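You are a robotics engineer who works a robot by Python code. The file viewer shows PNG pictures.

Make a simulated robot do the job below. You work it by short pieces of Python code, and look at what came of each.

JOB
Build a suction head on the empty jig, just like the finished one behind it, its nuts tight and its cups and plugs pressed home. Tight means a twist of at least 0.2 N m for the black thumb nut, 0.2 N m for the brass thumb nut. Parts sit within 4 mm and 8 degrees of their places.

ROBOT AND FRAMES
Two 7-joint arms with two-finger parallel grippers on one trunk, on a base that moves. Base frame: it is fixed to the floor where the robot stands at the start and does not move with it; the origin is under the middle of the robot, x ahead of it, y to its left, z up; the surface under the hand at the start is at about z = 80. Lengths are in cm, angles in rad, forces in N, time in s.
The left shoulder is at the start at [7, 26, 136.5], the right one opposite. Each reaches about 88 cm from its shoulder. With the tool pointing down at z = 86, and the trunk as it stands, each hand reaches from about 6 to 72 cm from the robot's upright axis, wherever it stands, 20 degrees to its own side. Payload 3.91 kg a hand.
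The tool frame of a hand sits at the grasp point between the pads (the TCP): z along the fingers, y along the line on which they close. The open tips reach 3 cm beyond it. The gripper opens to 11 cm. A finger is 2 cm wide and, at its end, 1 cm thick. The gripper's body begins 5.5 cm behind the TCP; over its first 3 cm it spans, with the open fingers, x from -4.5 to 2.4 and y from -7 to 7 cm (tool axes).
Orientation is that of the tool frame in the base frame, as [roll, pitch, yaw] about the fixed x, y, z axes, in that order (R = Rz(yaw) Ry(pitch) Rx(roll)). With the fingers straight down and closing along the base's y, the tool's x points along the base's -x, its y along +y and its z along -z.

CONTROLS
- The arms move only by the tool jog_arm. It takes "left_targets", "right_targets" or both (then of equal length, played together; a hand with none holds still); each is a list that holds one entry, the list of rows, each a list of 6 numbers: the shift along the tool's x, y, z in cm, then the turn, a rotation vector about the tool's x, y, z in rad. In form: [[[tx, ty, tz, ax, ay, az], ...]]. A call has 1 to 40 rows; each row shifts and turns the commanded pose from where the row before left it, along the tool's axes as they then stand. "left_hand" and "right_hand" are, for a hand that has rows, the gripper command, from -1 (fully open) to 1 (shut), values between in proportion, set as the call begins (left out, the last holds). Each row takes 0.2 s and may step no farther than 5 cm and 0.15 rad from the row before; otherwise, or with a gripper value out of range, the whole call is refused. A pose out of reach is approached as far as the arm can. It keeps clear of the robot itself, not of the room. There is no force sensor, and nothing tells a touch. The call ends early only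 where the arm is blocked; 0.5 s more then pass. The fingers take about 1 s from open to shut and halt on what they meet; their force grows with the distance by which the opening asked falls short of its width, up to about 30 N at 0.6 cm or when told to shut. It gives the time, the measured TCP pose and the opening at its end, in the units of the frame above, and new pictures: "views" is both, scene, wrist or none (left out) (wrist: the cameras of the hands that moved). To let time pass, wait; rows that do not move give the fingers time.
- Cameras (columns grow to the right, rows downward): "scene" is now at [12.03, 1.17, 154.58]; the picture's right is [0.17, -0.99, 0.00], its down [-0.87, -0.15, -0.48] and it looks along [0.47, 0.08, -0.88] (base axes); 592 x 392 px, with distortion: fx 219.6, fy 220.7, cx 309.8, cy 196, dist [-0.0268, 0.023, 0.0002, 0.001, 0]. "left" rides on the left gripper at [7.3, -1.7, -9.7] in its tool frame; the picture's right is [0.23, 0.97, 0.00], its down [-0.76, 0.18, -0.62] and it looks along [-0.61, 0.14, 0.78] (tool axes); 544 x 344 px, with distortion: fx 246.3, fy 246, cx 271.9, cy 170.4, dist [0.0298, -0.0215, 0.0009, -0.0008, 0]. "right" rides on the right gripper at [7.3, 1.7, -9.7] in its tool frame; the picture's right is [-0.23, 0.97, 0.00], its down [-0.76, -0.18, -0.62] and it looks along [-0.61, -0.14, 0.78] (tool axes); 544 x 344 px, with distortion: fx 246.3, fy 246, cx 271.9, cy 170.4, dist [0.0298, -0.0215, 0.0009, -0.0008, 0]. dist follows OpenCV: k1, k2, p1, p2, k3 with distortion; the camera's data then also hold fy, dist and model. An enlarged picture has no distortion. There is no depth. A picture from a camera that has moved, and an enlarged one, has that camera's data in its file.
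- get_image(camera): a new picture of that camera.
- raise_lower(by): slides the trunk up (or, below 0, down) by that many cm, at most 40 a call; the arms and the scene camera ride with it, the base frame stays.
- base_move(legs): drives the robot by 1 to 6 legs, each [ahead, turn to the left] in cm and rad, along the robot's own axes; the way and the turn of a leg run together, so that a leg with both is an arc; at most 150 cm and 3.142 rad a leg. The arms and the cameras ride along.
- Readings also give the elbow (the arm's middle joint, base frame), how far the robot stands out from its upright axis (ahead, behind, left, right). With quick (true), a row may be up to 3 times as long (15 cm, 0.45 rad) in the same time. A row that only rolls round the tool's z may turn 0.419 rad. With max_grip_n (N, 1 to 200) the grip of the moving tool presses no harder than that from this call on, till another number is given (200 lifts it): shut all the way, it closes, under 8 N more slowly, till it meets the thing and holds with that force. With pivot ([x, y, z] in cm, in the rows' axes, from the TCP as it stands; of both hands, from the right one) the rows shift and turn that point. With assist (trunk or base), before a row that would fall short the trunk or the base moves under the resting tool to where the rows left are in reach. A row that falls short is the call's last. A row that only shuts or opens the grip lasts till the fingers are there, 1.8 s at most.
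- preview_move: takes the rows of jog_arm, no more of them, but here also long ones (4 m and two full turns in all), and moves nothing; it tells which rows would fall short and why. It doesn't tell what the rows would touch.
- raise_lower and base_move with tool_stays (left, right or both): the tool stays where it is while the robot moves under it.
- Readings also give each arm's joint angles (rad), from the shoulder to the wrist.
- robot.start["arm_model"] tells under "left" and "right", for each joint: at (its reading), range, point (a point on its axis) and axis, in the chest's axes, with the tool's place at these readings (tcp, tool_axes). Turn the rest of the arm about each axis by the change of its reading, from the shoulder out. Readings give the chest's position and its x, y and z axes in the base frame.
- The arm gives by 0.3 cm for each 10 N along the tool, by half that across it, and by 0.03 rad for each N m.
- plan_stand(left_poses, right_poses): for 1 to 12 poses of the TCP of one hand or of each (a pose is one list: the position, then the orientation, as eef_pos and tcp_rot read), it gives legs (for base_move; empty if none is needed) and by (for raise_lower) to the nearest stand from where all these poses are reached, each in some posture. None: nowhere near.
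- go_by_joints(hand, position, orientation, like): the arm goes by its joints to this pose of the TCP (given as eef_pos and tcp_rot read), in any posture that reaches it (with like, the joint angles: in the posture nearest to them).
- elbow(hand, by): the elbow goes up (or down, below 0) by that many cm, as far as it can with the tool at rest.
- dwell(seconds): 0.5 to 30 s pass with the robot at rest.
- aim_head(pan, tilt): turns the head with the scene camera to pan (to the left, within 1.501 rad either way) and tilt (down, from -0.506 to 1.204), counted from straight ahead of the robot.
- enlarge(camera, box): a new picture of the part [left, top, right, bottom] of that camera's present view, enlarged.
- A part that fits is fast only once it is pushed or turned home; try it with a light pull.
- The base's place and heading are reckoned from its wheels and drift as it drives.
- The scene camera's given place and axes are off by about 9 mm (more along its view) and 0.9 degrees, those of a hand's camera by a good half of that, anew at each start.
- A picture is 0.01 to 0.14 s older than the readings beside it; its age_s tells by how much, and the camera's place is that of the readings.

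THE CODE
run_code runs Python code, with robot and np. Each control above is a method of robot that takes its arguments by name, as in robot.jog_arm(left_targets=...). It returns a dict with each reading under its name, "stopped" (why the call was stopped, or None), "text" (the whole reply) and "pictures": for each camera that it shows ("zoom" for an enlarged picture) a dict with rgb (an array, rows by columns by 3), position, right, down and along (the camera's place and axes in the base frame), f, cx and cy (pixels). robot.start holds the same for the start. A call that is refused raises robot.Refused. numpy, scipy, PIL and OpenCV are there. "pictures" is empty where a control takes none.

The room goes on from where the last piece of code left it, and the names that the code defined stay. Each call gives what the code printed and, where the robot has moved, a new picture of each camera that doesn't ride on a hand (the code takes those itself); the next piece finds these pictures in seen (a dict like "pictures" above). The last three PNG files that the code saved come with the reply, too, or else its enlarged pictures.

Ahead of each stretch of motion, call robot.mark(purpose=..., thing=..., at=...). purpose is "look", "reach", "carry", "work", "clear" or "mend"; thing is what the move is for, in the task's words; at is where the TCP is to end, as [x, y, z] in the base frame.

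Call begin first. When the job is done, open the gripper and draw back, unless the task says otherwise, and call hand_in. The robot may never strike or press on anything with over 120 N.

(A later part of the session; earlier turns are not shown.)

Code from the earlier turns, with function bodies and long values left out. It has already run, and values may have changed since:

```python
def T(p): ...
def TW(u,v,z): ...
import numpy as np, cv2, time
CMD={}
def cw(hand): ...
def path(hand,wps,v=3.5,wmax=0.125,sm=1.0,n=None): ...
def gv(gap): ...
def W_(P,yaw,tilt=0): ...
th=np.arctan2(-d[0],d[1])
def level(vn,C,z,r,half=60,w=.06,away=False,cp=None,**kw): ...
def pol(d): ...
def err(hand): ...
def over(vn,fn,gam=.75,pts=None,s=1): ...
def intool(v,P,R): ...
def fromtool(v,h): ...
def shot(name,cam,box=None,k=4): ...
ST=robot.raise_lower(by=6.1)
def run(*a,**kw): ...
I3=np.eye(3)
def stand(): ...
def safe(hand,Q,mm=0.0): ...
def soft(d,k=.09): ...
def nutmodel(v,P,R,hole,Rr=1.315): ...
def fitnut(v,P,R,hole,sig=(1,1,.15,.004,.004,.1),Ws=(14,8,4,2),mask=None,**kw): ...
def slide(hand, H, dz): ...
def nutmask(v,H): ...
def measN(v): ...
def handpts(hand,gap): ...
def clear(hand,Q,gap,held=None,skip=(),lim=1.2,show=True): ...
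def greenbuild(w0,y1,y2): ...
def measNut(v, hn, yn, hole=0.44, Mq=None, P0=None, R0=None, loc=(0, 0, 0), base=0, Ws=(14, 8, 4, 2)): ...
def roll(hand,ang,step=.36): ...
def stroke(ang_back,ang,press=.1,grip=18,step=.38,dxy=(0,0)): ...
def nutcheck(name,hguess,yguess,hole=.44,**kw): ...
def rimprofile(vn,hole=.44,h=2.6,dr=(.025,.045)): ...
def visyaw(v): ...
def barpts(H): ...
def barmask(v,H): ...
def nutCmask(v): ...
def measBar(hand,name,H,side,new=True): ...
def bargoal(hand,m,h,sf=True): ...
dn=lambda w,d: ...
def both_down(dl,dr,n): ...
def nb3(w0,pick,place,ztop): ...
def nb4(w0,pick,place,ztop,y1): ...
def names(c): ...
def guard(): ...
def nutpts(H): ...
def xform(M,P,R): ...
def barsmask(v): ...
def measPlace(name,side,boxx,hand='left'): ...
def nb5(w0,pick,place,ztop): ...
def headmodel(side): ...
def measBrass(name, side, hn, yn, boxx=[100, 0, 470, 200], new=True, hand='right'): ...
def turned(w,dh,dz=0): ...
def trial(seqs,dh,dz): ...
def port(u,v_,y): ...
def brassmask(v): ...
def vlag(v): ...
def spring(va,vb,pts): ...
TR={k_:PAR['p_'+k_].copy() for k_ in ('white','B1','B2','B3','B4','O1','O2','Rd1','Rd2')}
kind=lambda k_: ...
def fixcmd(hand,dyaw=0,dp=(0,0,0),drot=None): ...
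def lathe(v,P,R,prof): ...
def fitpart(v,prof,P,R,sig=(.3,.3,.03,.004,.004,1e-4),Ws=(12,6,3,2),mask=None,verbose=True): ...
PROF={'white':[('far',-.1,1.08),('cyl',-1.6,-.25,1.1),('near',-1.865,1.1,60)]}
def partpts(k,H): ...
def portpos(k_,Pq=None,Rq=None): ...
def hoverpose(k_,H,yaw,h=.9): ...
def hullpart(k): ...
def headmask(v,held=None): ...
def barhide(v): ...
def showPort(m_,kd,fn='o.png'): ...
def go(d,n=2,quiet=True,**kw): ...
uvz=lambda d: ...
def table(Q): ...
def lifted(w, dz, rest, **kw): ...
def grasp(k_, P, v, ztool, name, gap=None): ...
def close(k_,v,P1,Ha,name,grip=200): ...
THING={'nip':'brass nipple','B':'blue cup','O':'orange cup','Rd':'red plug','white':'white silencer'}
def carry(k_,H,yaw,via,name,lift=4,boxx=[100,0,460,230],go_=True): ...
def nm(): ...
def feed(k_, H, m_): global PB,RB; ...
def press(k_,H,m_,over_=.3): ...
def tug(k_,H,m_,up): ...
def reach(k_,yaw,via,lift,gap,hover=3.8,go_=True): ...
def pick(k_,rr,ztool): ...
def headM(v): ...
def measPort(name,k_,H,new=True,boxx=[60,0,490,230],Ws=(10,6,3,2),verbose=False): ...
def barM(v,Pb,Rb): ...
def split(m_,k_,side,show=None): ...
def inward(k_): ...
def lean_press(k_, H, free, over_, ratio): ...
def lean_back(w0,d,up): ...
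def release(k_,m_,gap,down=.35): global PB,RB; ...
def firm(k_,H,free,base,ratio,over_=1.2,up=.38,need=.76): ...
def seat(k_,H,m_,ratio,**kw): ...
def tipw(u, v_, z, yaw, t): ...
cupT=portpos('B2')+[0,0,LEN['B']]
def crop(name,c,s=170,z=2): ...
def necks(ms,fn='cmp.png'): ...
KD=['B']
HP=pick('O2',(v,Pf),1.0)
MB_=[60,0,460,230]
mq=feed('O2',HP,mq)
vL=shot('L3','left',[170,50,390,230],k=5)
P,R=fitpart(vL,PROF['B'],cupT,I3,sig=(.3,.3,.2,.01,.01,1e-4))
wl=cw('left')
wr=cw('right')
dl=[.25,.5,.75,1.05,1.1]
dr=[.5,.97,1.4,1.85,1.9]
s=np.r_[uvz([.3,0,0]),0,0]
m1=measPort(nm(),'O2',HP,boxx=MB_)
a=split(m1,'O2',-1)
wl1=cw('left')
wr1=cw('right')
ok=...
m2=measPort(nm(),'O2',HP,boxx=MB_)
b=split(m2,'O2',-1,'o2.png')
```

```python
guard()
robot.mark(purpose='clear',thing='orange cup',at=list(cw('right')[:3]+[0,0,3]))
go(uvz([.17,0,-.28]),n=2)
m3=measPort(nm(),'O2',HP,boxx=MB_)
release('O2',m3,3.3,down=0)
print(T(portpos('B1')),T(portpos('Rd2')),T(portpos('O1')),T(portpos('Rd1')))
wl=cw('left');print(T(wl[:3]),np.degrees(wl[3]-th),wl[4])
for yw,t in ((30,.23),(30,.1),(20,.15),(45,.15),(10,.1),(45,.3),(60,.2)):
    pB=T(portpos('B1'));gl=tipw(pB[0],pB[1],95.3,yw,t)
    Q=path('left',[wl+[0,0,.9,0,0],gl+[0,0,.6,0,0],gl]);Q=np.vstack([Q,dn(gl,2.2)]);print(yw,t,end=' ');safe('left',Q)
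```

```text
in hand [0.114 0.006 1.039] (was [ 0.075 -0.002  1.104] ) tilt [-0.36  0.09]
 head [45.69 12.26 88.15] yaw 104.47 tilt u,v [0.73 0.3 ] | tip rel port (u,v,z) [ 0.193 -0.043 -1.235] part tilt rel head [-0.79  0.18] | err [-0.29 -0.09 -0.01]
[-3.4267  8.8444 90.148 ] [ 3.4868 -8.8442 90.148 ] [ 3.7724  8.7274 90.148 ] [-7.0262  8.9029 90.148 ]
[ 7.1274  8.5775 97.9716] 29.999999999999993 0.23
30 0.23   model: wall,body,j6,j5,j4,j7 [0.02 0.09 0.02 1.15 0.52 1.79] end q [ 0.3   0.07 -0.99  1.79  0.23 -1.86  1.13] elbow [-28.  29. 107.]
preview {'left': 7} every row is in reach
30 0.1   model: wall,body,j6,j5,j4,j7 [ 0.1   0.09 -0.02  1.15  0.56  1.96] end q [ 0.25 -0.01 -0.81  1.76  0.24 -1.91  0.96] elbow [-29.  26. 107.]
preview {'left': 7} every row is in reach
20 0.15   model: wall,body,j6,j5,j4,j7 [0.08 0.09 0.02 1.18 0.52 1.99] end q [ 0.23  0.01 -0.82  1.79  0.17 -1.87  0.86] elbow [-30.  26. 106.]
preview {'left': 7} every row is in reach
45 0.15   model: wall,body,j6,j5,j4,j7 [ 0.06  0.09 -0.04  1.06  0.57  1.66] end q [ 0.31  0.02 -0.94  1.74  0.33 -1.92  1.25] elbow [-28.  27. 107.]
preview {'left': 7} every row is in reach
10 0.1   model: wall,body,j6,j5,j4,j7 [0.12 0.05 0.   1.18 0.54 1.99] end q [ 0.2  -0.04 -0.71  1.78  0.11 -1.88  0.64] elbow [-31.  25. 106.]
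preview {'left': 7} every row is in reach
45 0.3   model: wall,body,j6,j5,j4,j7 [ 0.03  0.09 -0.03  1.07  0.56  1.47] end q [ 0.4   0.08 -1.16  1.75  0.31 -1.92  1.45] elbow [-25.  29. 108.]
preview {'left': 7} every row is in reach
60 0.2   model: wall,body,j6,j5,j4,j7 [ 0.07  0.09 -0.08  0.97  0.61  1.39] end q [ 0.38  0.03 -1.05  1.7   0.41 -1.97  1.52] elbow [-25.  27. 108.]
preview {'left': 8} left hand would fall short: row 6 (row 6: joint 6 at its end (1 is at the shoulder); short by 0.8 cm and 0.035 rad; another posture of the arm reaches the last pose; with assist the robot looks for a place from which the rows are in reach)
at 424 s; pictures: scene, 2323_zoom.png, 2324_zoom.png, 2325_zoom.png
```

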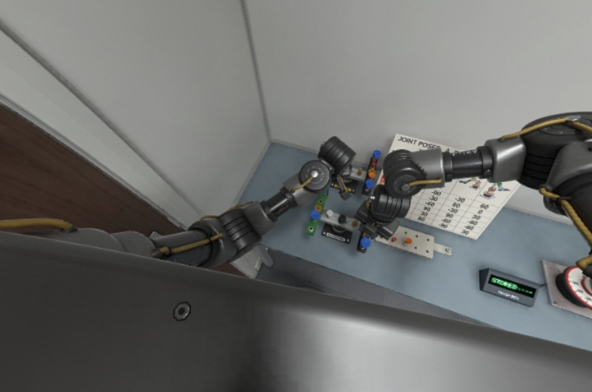

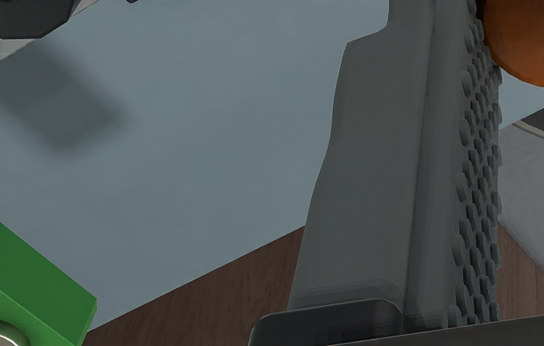

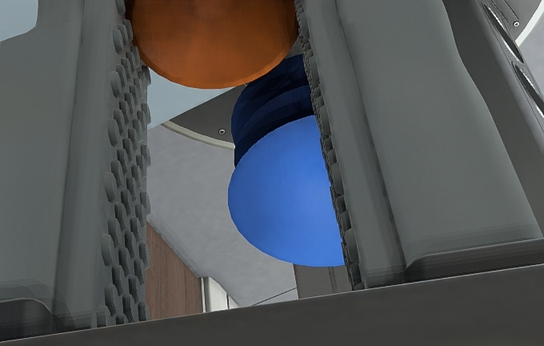

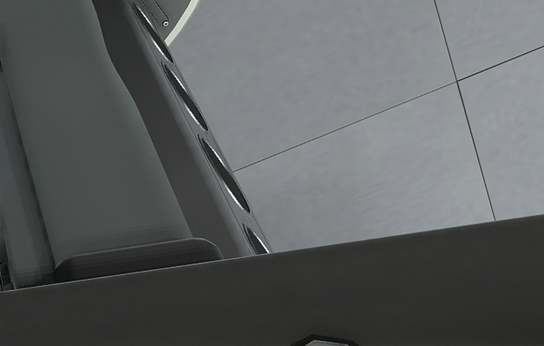

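```python
guard()
def reach2(k_,yaw,via,lift,gap,hover=3.8,go_=True,Lw=None,lg=None):
    kd=kind(k_);wr=cw('right');gr=W_(TR[k_]+[0,0,hover],th+np.radians(yaw),0)
    Q=path('right',[wr+[0,0,lift,0,0]]+via+[gr+[0,0,1.4,0,0]]);z1=wr[2]+min(lift-.9,2.4);Q=Q[np.argmax(Q[:,2]>z1):]
    Q=np.vstack([wr+[0,0,.6,0,0],wr+[0,0,min(lift-1,2.0),0,0],Q[:-1],gr+[0,0,.9,0,0],gr+[0,0,.2,0,0],gr])
    keep=CMD['right'];CMD['right']=dict(w=Q[1]);c=clear('right',Q[2:],gap,lim=1.2);CMD['right']=keep
    QL=None
    if Lw is not None:
        QL=path('left',Lw,n=len(Q));c=min(c,clear('left',QL,.4,lim=1.2));okL=safe('left',QL)
    else: okL=True
    if not(safe('right',Q) and okL and c>.2 and go_):
        table(Q)
        if QL is not None: table(QL)
        return None
    robot.mark(purpose='reach',thing=THING[kd],at=list(TR[k_]+[0,0,1.5]))
    kw={} if QL is None else dict(left=QL,lg=lg)
    print(run(right=Q,rg=gv(gap),**kw));v=shot(nm(),'right',[190,50,390,210],k=5)
    P,R=fitpart(v,PROF[kd],TR[k_],I3,sig=(.3,.3,.03,.002,.002,1e-4));print(' moved',(P-TR[k_]).round(2),'in tool',intool(v,P,R)[0].round(2));over(v['name'],'o.png');return v,P
pB=T(portpos('B1'));gl=tipw(pB[0],pB[1],95.2,22,.15);wl=cw('left')
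Lw=[wl+[0,0,.9,0,0],gl+[0,0,.5,0,0],gl]
via=[W_(TW(-2.4,-15.5,98),th+np.radians(146),0),W_(TW(1.2,-19.8,92),th+np.radians(124),0)]
rr=reach2('Rd2',118,via,3.6,3.3,hover=4.3,go_=False,Lw=Lw)
for yw in (105,110,115,120,125):
    keep=CMD['right'];w=W_(TR['Rd2']+[0,0,1.7],th+np.radians(yw),0);CMD['right']=dict(w=w);print(yw,end=' ');clear('right',np.array([w]),3.3,lim=1.5);CMD['right']=keep
for yw in (150,155,160,165,170,180):
    keep=CMD['right'];w=W_(portpos('Rd2')+[0,0,1.94+1.7],th+np.radians(yw),0);CMD['right']=dict(w=w);print(yw,end=' ');clear('right',np.array([w]),2.5,lim=1.5);CMD['right']=keep
```

```text
near: [('pO2', 0.62, 'row 0', 'hand')]
  near: [('pB1', 0.6, 'row 11', 'hand'), ('pB2', 0.38, 'row 0', 'hand')]
  model: wall,body,j6,j5,j4,j7 [0.08 0.09 0.02 1.18 0.53 1.98] end q [ 0.26  0.01 -0.83  1.83  0.18 -1.94  0.9 ] elbow [-29.  26. 107.]
preview {'left': 12} every row is in reach
  model: wall,body,j6,j5,j4,j7 [1.   0.69 1.57 0.24 0.36 2.25] end q [ 1.17  0.58 -2.04  1.62 -0.89 -0.37  0.65] elbow [ -1. -39. 128.]
preview {'right': 12} every row is in reach
[[ -3.3  -8.7  96.2 160. ]
 [ -3.3  -8.7  97.6 160. ]
 [ -3.2  -9.1  98.5 159.1]
 [ -2.9 -12.   98.6 153.2]
 [ -2.3 -15.1  97.8 146.2]
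 [ -1.3 -16.9  96.1 139. ]
 [ -0.1 -18.3  94.1 131.9]
 [  1.  -19.6  92.  124.8]
 [  1.7 -20.2  89.4 119. ]
 [  1.8 -20.3  88.4 118. ]
 [  1.8 -20.3  87.7 118. ]
 [  1.8 -20.3  87.5 118. ]]
[[ 7.1  8.6 98.  30. ]
 [ 7.   8.6 98.2 29.9]
 [ 6.4  8.6 98.6 29.4]
 [ 5.1  8.6 98.8 28.5]
 [ 3.5  8.6 98.8 27.3]
 [ 1.8  8.6 98.8 26.1]
 [ 0.2  8.6 98.7 25. ]
 [-1.4  8.7 98.7 23.8]
 [-2.8  8.7 98.6 22.8]
 [-3.6  8.7 98.3 22.2]
 [-3.8  8.7 98.2 22. ]
 [-3.8  8.7 98.2 22. ]]
105   near: [('tray', 0.64, 'row 0', 'hand'), ('tRd2', 0.84, 'row 0', 'hand')]
110   near: [('tray', 0.64, 'row 0', 'hand'), ('tRd2', 0.84, 'row 0', 'hand')]
115   near: [('tray', 0.64, 'row 0', 'hand'), ('tRd2', 0.84, 'row 0', 'hand')]
120   near: [('tray', 0.64, 'row 0', 'hand'), ('tO1', 1.49, 'row 0', 'hand'), ('tRd2', 0.83, 'row 0', 'hand')]
125   near: [('tray', 0.64, 'row 0', 'hand'), ('tO1', 1.3, 'row 0', 'hand'), ('tRd2', 0.83, 'row 0', 'hand')]
150   near: [('blackbar', 0.69, 'row 0', 'hand'), ('nutR', 0.72, 'row 0', 'hand'), ('pB3', 0.49, 'row 0', 'hand')]
155   near: [('blackbar', 0.69, 'row 0', 'hand'), ('nutR', 0.87, 'row 0', 'hand'), ('pB3', 0.63, 'row 0', 'hand')]
160   near: [('blackbar', 0.69, 'row 0', 'hand'), ('nutR', 0.97, 'row 0', 'hand'), ('pB3', 0.74, 'row 0', 'hand')]
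165   near: [('blackbar', 0.69, 'row 0', 'hand'), ('nutR', 1.09, 'row 0', 'hand'), ('pB3', 0.85, 'row 0', 'hand')]
170   near: [('blackbar', 0.69, 'row 0', 'hand'), ('nutR', 1.22, 'row 0', 'hand'), ('pB3', 0.98, 'row 0', 'hand')]
180   near: [('blackbar', 0.69, 'row 0', 'hand'), ('nutR', 1.44, 'row 0', 'hand'), ('pB3', 1.21, 'row 0', 'hand')]
at 424 s; pictures: scene
```

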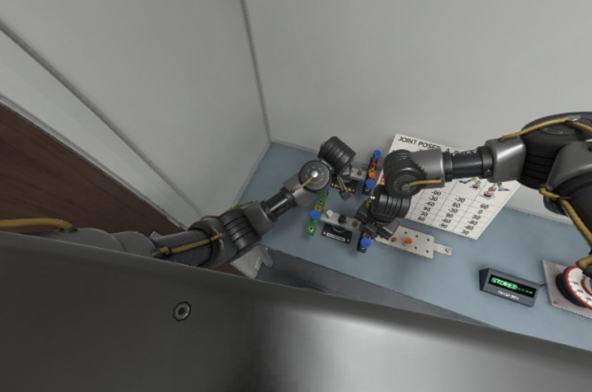

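```python
guard()
via=[W_(TW(-2.4,-15.5,98),th+np.radians(148),0),W_(TW(1.2,-19.8,92),th+np.radians(130),0)]
rr=reach2('Rd2',125,via,3.6,3.3,hover=4.3,Lw=Lw)
```

```text
near: [('pO2', 0.52, 'row 0', 'hand')]
  near: [('pB1', 0.6, 'row 11', 'hand'), ('pB2', 0.38, 'row 0', 'hand')]
  model: wall,body,j6,j5,j4,j7 [0.08 0.09 0.02 1.18 0.53 1.98] end q [ 0.26  0.01 -0.83  1.83  0.18 -1.94  0.9 ] elbow [-29.  26. 107.]
preview {'left': 12} every row is in reach
  model: wall,body,j6,j5,j4,j7 [1.   0.69 1.57 0.24 0.36 2.35] end q [ 1.18  0.58 -2.05  1.62 -0.88 -0.36  0.53] elbow [ -1. -39. 129.]
preview {'right': 12} every row is in reach
left P [39.7  19.65 98.34] T [-3.79  8.7  98.34] err [0.05 0.04 0.17] [ 0.001 -0.002  0.003] gap 0.44 q [0.265, 0.005, -0.836, 1.838, 0.183, -1.944, 0.899] elbowT [-29.  26. 107.]
right P [52.69 -6.79 87.54] T [  1.72 -20.24  87.54] err [-0.05  0.01  0.  ] [-0.002 -0.001  0.003] gap 3.26 q [1.176, 0.581, -2.049, 1.635, -0.888, -0.368, 0.538] elbowT [ -1. -39. 129.]
t 426.9 chest [3.22, 0.34, 142.67] stopped: None
True
fit R148 P [52.76  -6.816 83.24 ] rpy [0. 0. 0.] sd [0.015 0.016 0.03  0.002 0.002 0.   ] 25:-0.2/0.3
 moved [ 0.02 -0.02  0.  ] in tool [ 0.08 -0.06  4.36]
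at 427 s; pictures: scene, o.png
```

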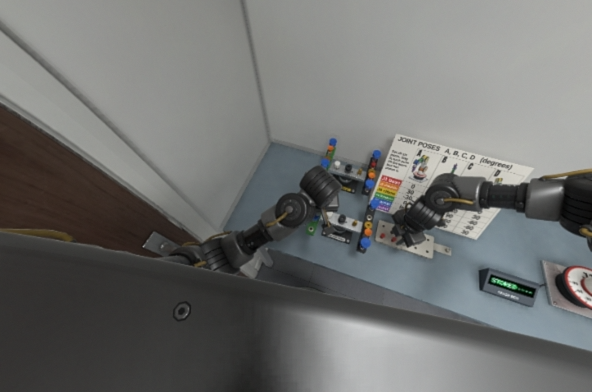

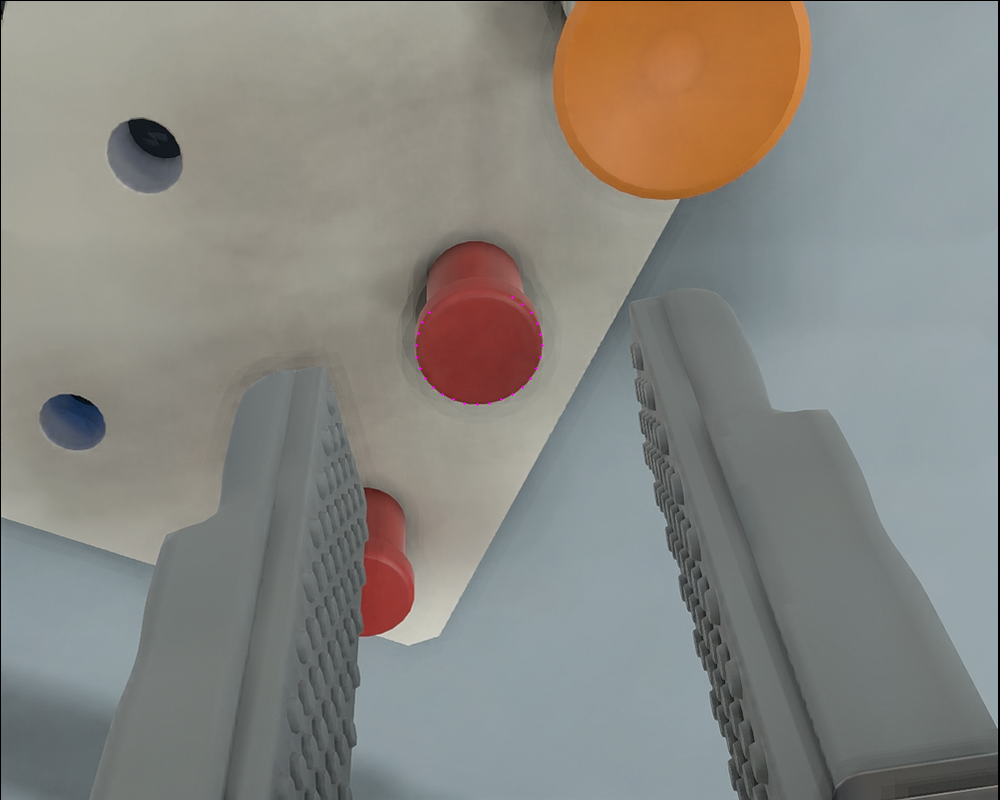

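```python
guard()
v,P=rr
for r_ in (.62,.65,.68):
    z1=level(v['name'],P,P[2]-1.94,r_,half=55,w=.08)
    prof=[('far',0,.78,100),('near',z1-P[2],r_,60),('cyl',-1.8,-1.0,r_)]
    Pf,Rf=fitpart(v,prof,P,I3,sig=(.3,.3,.03,.002,.002,1e-4))
over(v['name'],'o.png')
```

```text
R148 level z 81.33 lateral 0.00 r 0.620 q 0.30
fit R148 P [52.759 -6.818 83.242] rpy [-0.  0. -0.] sd [0.014 0.014 0.029 0.002 0.002 0.   ] 17:-0.1/0.2 8:0.1/0.4 6:-2.0/2.0 6:-1.9/1.9
R148 level z 81.41 lateral 0.00 r 0.650 q 0.15
fit R148 P [52.759 -6.814 83.24 ] rpy [0. 0. 0.] sd [0.013 0.013 0.028 0.002 0.002 0.   ] 17:-0.1/0.2 8:0.1/0.2 6:0.0/0.5 6:0.1/0.5
R148 level z 81.48 lateral 0.00 r 0.680 q 0.22
fit R148 P [52.758 -6.813 83.238] rpy [0.01 0.   0.  ] sd [0.013 0.014 0.029 0.002 0.002 0.   ] 17:-0.0/0.2 9:0.2/0.3 6:2.4/2.4 6:2.4/2.4
at 427 s; pictures: o.png
```

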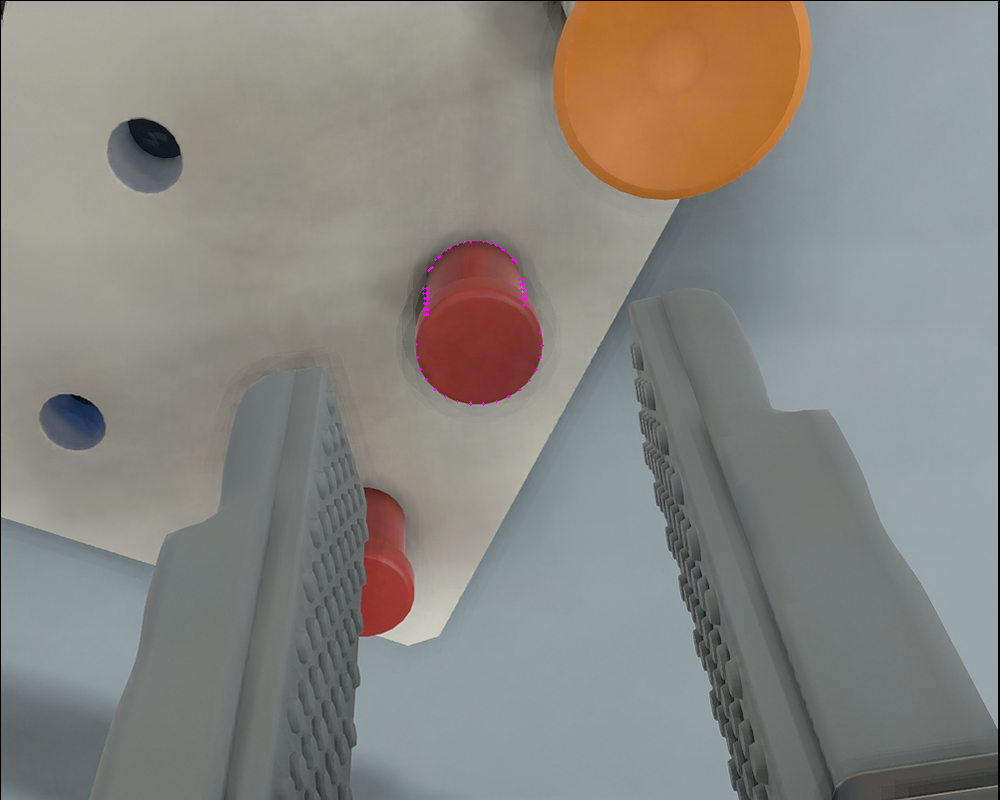

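```python
guard()
PROF['Rd']=[('far',0,.78,100),('near',-1.83,.65,60),('cyl',-1.75,-1.15,.65)]
Pf,Rf=fitpart(v,PROF['Rd'],P,I3,sig=(.3,.3,.03,.002,.002,1e-4))
HP=pick('Rd2',(v,Pf),1.75)
```

```text
fit R148 P [52.759 -6.815 83.24 ] rpy [0. 0. 0.] sd [0.013 0.013 0.028 0.002 0.002 0.   ] 17:-0.1/0.2 8:0.0/0.1 6:0.3/0.4 6:0.3/0.5
fit R149a P [52.729 -6.792 83.23 ] rpy [0.02 0.01 0.  ] sd [0.014 0.014 0.027 0.003 0.003 0.   ] 17:0.2/0.2 8:0.3/0.4 6:0.4/0.4 6:0.3/0.3
 before closing [0.0378 0.0216 1.7437]
fit R149b P [52.726 -6.787 83.227] rpy [0.02 0.08 0.  ] sd [0.017 0.018 0.028 0.009 0.008 0.   ] 9:0.1/0.1 8:0.1/0.1 5:0.1/0.1 6:0.1/0.1
 held [ 0.0193 -0.004   1.7484] [ 0.13 -0.04] gap 1.39
at 429 s; pictures: scene, o2.png
```

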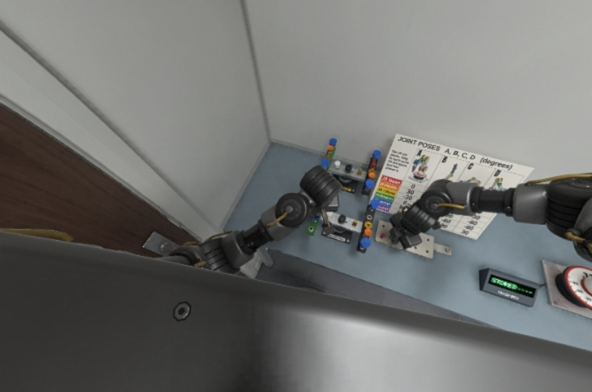

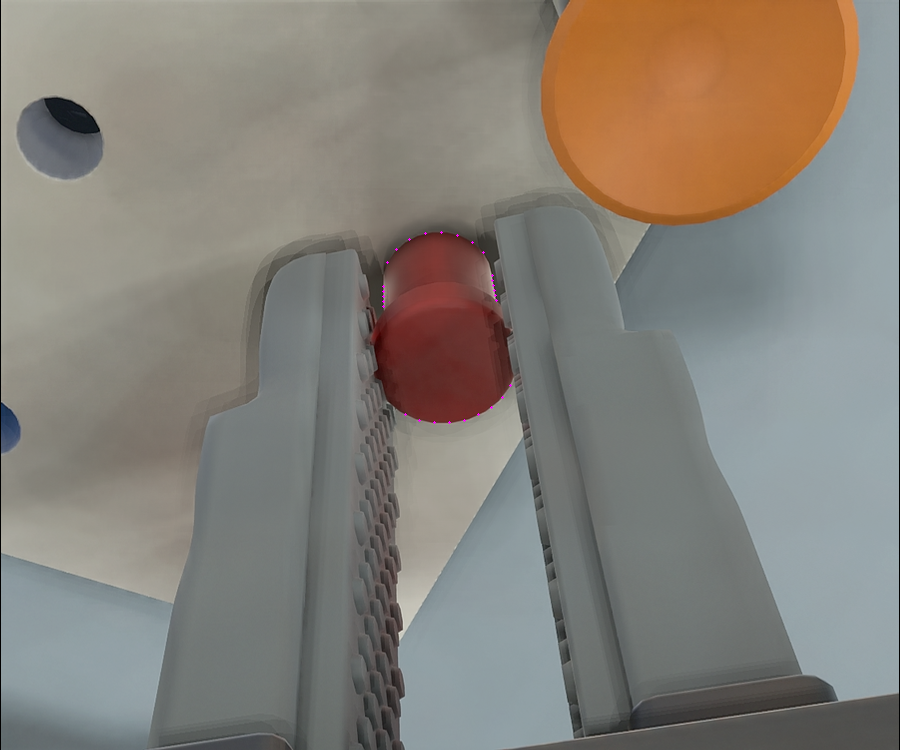

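```python
guard()
via=[W_(TW(3.0,-15.0,96.0),th+np.radians(153),0)]
mq=carry('Rd2',HP,158,via,nm(),lift=5.0,boxx=[60,0,460,260])
```

```text
near: [('blackbar', 0.95, 'row 11', 'held'), ('tO1', 1.24, 'row 0', 'hand'), ('pB3', 0.48, 'row 8', 'hand')]
  model: wall,body,j6,j5,j4,j7 [1.   0.69 1.6  0.31 0.59 2.37] end q [ 1.38  0.32 -2.05  1.68 -1.05 -0.24  0.3 ] elbow [  3. -29. 134.]
preview {'right': 12} every row is in reach
 in hand [ 0.02  -0.005  1.749] (was [ 0.019 -0.004  1.748] ) tilt [ 0.2  -0.08]
 head [45.8  12.18 88.09] yaw 104.65 tilt u,v [-0.05  0.07] | tip rel port (u,v,z) [-0.159  0.027  0.87 ] part tilt rel head [0.06 0.3 ] | err [-0.07  0.01 -0.01]
at 432 s; pictures: scene, o.png
```

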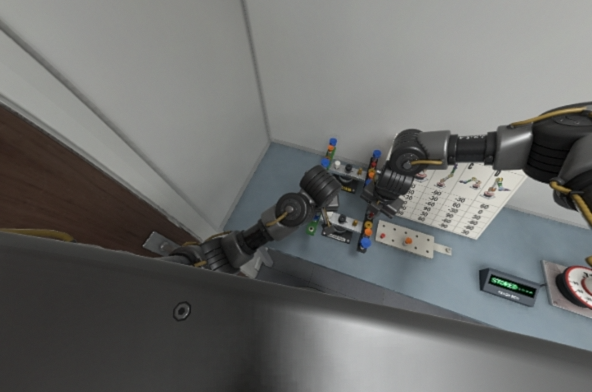

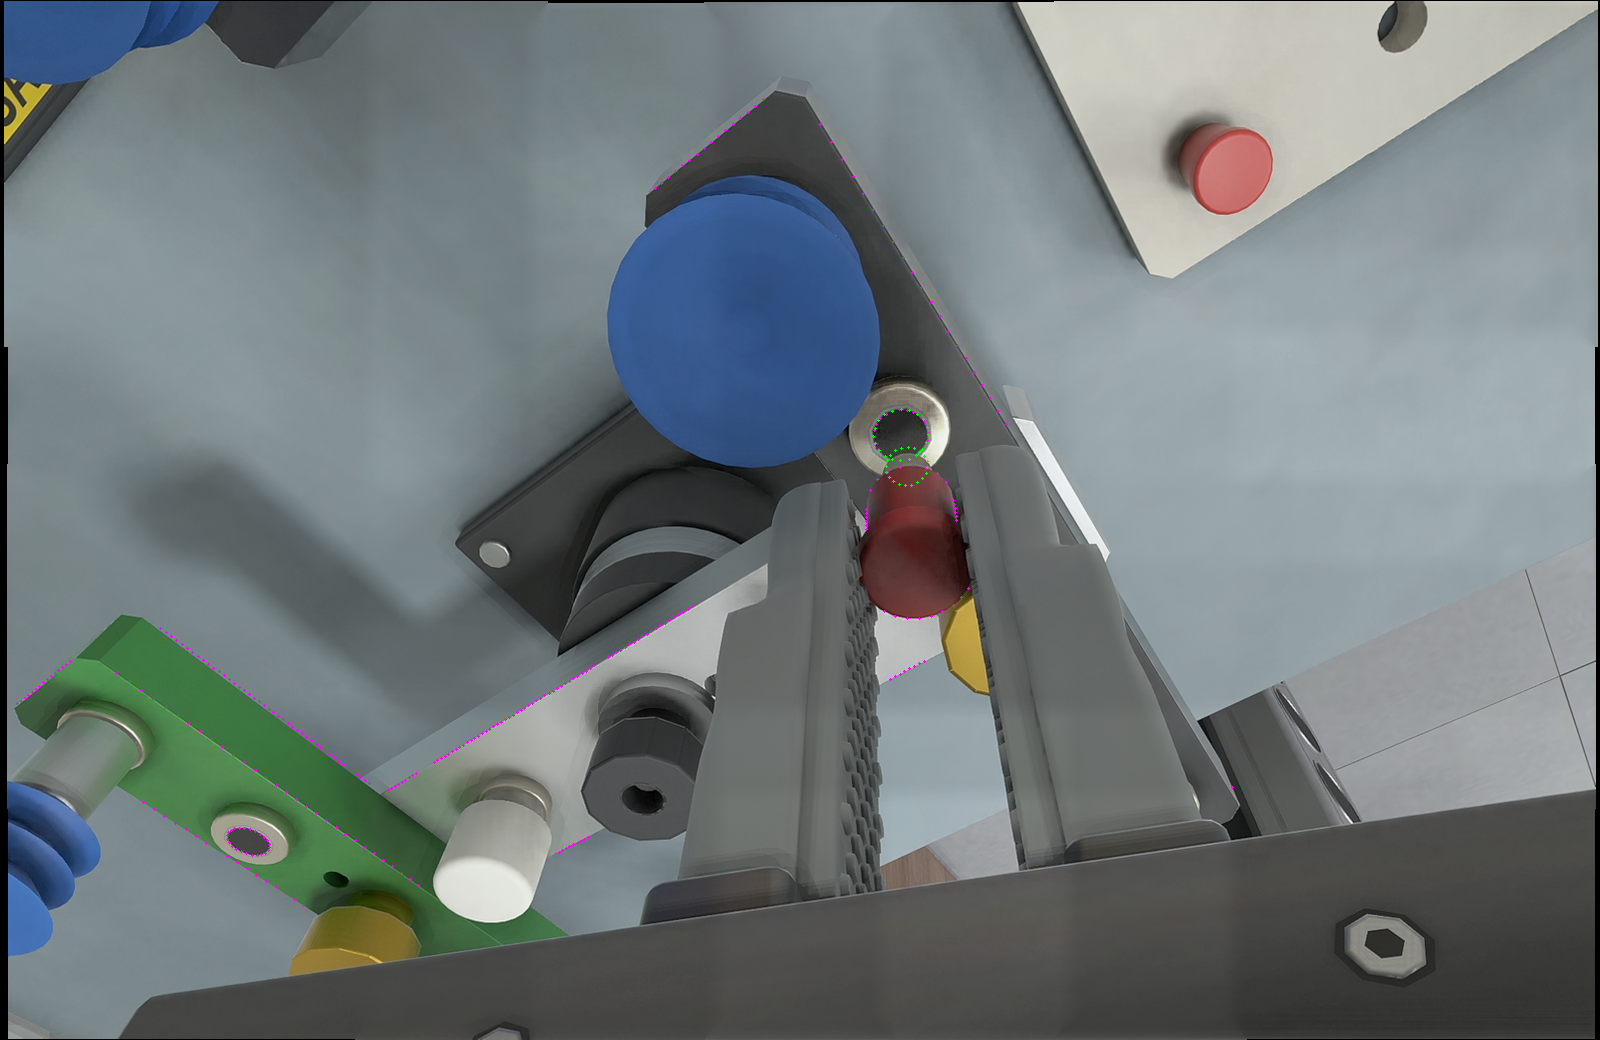

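```python
guard()
MB_=[60,0,460,260];KD[0]='Rd'
mq=feed('Rd2',HP,mq);a=split(mq,'Rd2',-1);showPort(mq,'Rd')
cupT=portpos('B1')+[0,0,4.3]
vL=shot('L4','left',[170,50,390,230],k=5)
P,R=fitpart(vL,PROF['B'],cupT,I3,sig=(.3,.3,.2,.01,.01,1e-4));print(P,cupT,intool(vL,P,R)[0],err('left'));over('L4','o2.png')
```

```text
in hand [ 0.016 -0.002  1.749] (was [ 0.019 -0.004  1.748] ) tilt [ 0.16 -0.04]
 head [45.7  12.24 88.18] yaw 104.67 tilt u,v [-0.08  0.01] | tip rel port (u,v,z) [0.001 0.005 0.2  ] part tilt rel head [0.03 0.28] | err [-0.16  0.09  0.05]
 in hand [0.014 0.    1.748] (was [ 0.019 -0.004  1.748] ) tilt [0.1  0.03]
 head [45.72 12.2  88.18] yaw 104.50 tilt u,v [-0.31 -0.08] | tip rel port (u,v,z) [ 0.003 -0.037 -0.244] part tilt rel head [0.14 0.27] | err [-0.13  0.01  0.11]
R152 bar z 89.76 tilt [2.02 0.4 ] beam z 88.26 tilt [-0.88 -0.27] port z 90.10 tip in bar [ 0.02 -0.07 -0.09] part tilt [-0.17  0.19] tool z 94.90 cmd 94.77
fit L4 P [40.068 19.938 94.404] rpy [ 0.04 -0.1  -0.  ] sd [0.031 0.033 0.077 0.005 0.005 0.   ] 29:-0.2/0.3 12:0.4/0.4 17:0.5/0.5 9:-0.8/0.8
[40.0683 19.9381 94.4036] [40.0919 19.7846 94.4558] [0.1431 0.0038 4.0071] [0.0455 0.0415 0.1837]
at 434 s; pictures: scene, o.png, o2.png
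```

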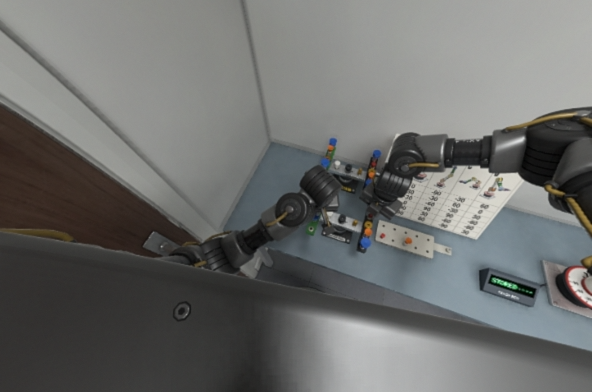

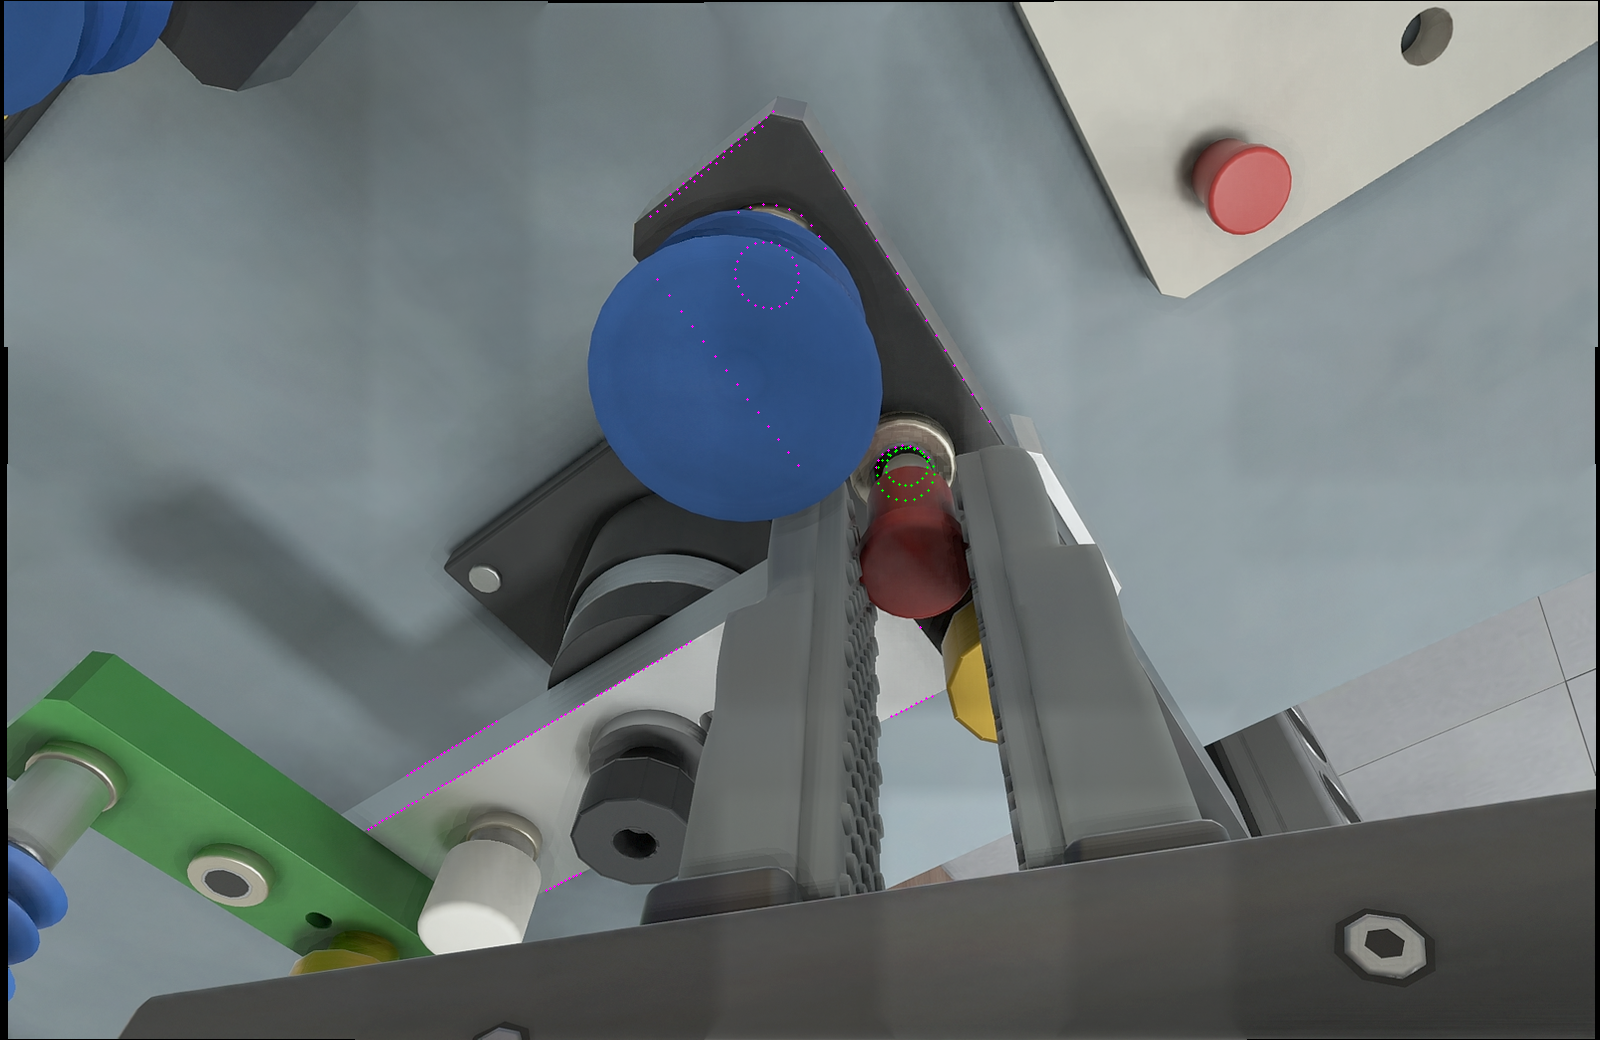

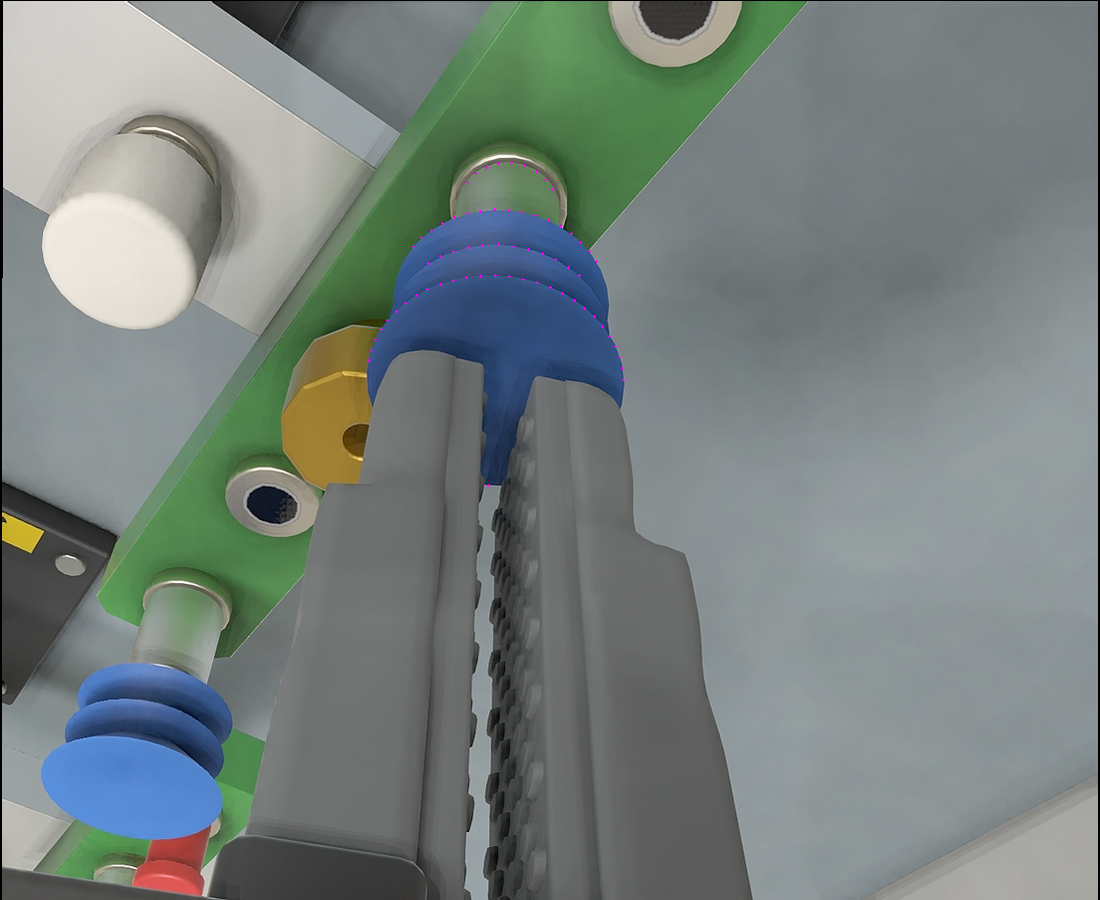

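```python
guard()
wl=cw('left');wr=cw('right')
robot.mark(purpose='work',thing='red plug',at=list(wr[:3]-[0,0,1.0]))
sl=np.r_[uvz([.35,.14,0]),0,0];s=np.r_[uvz([.22,0,0]),0,0]
QL=np.array([dn(wl+sl*f_,d) for f_,d in ((.6,.4),(1,.8),(1,1.15),(1,1.5),(1,1.75),(1,1.75))])
QR=np.array([dn(wr+s*f_,d) for f_,d in ((0,.5),(0,1.0),(.35,1.5),(.7,2.0),(1,2.4),(1,2.4))])
ok=run(left=QL,right=QR,quiet=True)
print(ok,ST['stopped'],'errL',err('left'),'errR',err('right'))
m1=measPort(nm(),'Rd2',HP,boxx=MB_);showPort(m1,'Rd')
```

```text
True None errL [-0.1147 -0.0664  1.0737] errR [-0.1354  0.0495  1.0928]
 in hand [-0.121  0.022  1.745] (was [ 0.019 -0.004  1.748] ) tilt [ 0.13 -0.07]
 head [45.77 12.27 88.14] yaw 104.94 tilt u,v [-0.15  0.01] | tip rel port (u,v,z) [-0.093  0.077 -1.63 ] part tilt rel head [-0.15  0.09] | err [-0.14  0.05  1.09]
at 435 s; pictures: scene, o.png
```

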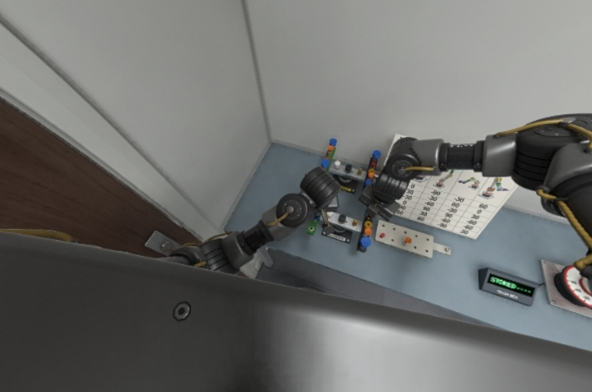

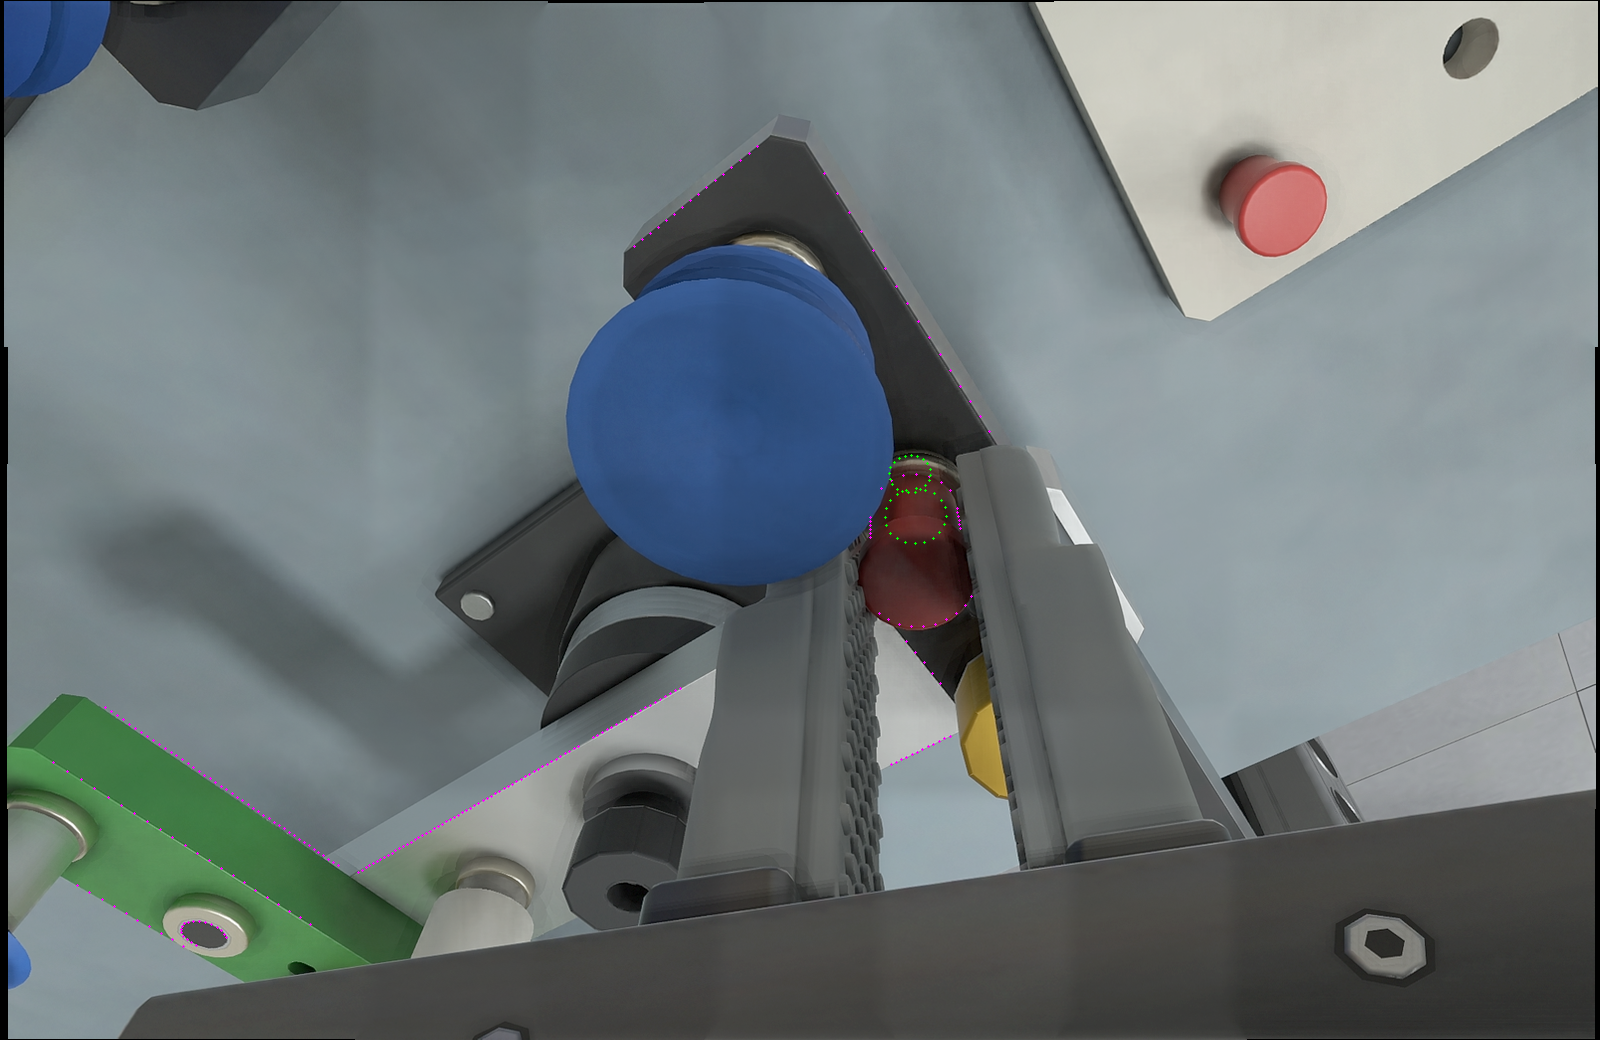

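```python
guard()
Pf,Rf=fitpart(m1['v'],PROF['Rd'],*fromtool(m1['v'],HP),sig=(.04,.04,.4,.01,.01,1e-4));H1=intool(m1['v'],Pf,Rf);print(H1[0])
wl1=cw('left');wr1=cw('right')
ok=run(left=np.array([dn(wl1,-d) for d in (.5,1.0,1.5)]),right=np.array([dn(wr1-s*f_,-d) for f_,d in ((.3,.5),(.6,1.0),(.6,1.4))]),quiet=True)
print(ok,'errL',err('left'),'errR',err('right'))
m2=measPort(nm(),'Rd2',H1,boxx=MB_);m1=measPort(m1['v']['name'],'Rd2',H1,new=False);necks([m1,m2])
Pf,Rf=fitpart(m2['v'],PROF['Rd'],*fromtool(m2['v'],H1),sig=(.04,.04,.4,.01,.01,1e-4));print(intool(m2['v'],Pf,Rf)[0]);showPort(m2,'Rd')
```

```text
fit R153 P [51.52   4.761 92.   ] rpy [-0.33 -0.18 32.82] sd [0.036 0.017 0.06  0.009 0.009 0.   ] 9:-0.3/0.6 6:-0.3/0.7 6:-0.5/2.2 6:-1.2/1.2
[0.0204 0.0182 1.4698]
True errL [0.0653 0.0036 0.1037] errR [-0.2181  0.0545 -0.1172]
 in hand [0.01  0.015 1.469] (was [0.02  0.018 1.47 ] ) tilt [ 0.08 -0.3 ]
 head [45.6  12.3  88.09] yaw 104.14 tilt u,v [-0.38  0.69] | tip rel port (u,v,z) [ 0.096 -0.001 -1.227] part tilt rel head [ 0.52 -0.57] | err [-0.22  0.05 -0.12]
 in hand [0.019 0.019 1.469] (was [0.02  0.018 1.47 ] ) tilt [ 0.08 -0.29]
 head [45.77 12.27 88.14] yaw 104.94 tilt u,v [-0.15  0.01] | tip rel port (u,v,z) [ 0.035  0.017 -1.354] part tilt rel head [-0.11  0.31] | err [-0.22  0.05 -0.12]
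fit R154 P [51.342  4.705 92.224] rpy [-0.06  0.17 32.78] sd [0.036 0.017 0.059 0.009 0.009 0.   ] 9:-0.2/0.5 6:-0.4/0.6 5:0.6/1.1 6:-0.2/1.0
[0.0232 0.0157 1.4467]
at 436 s; pictures: scene, cmp.png, o.png
```

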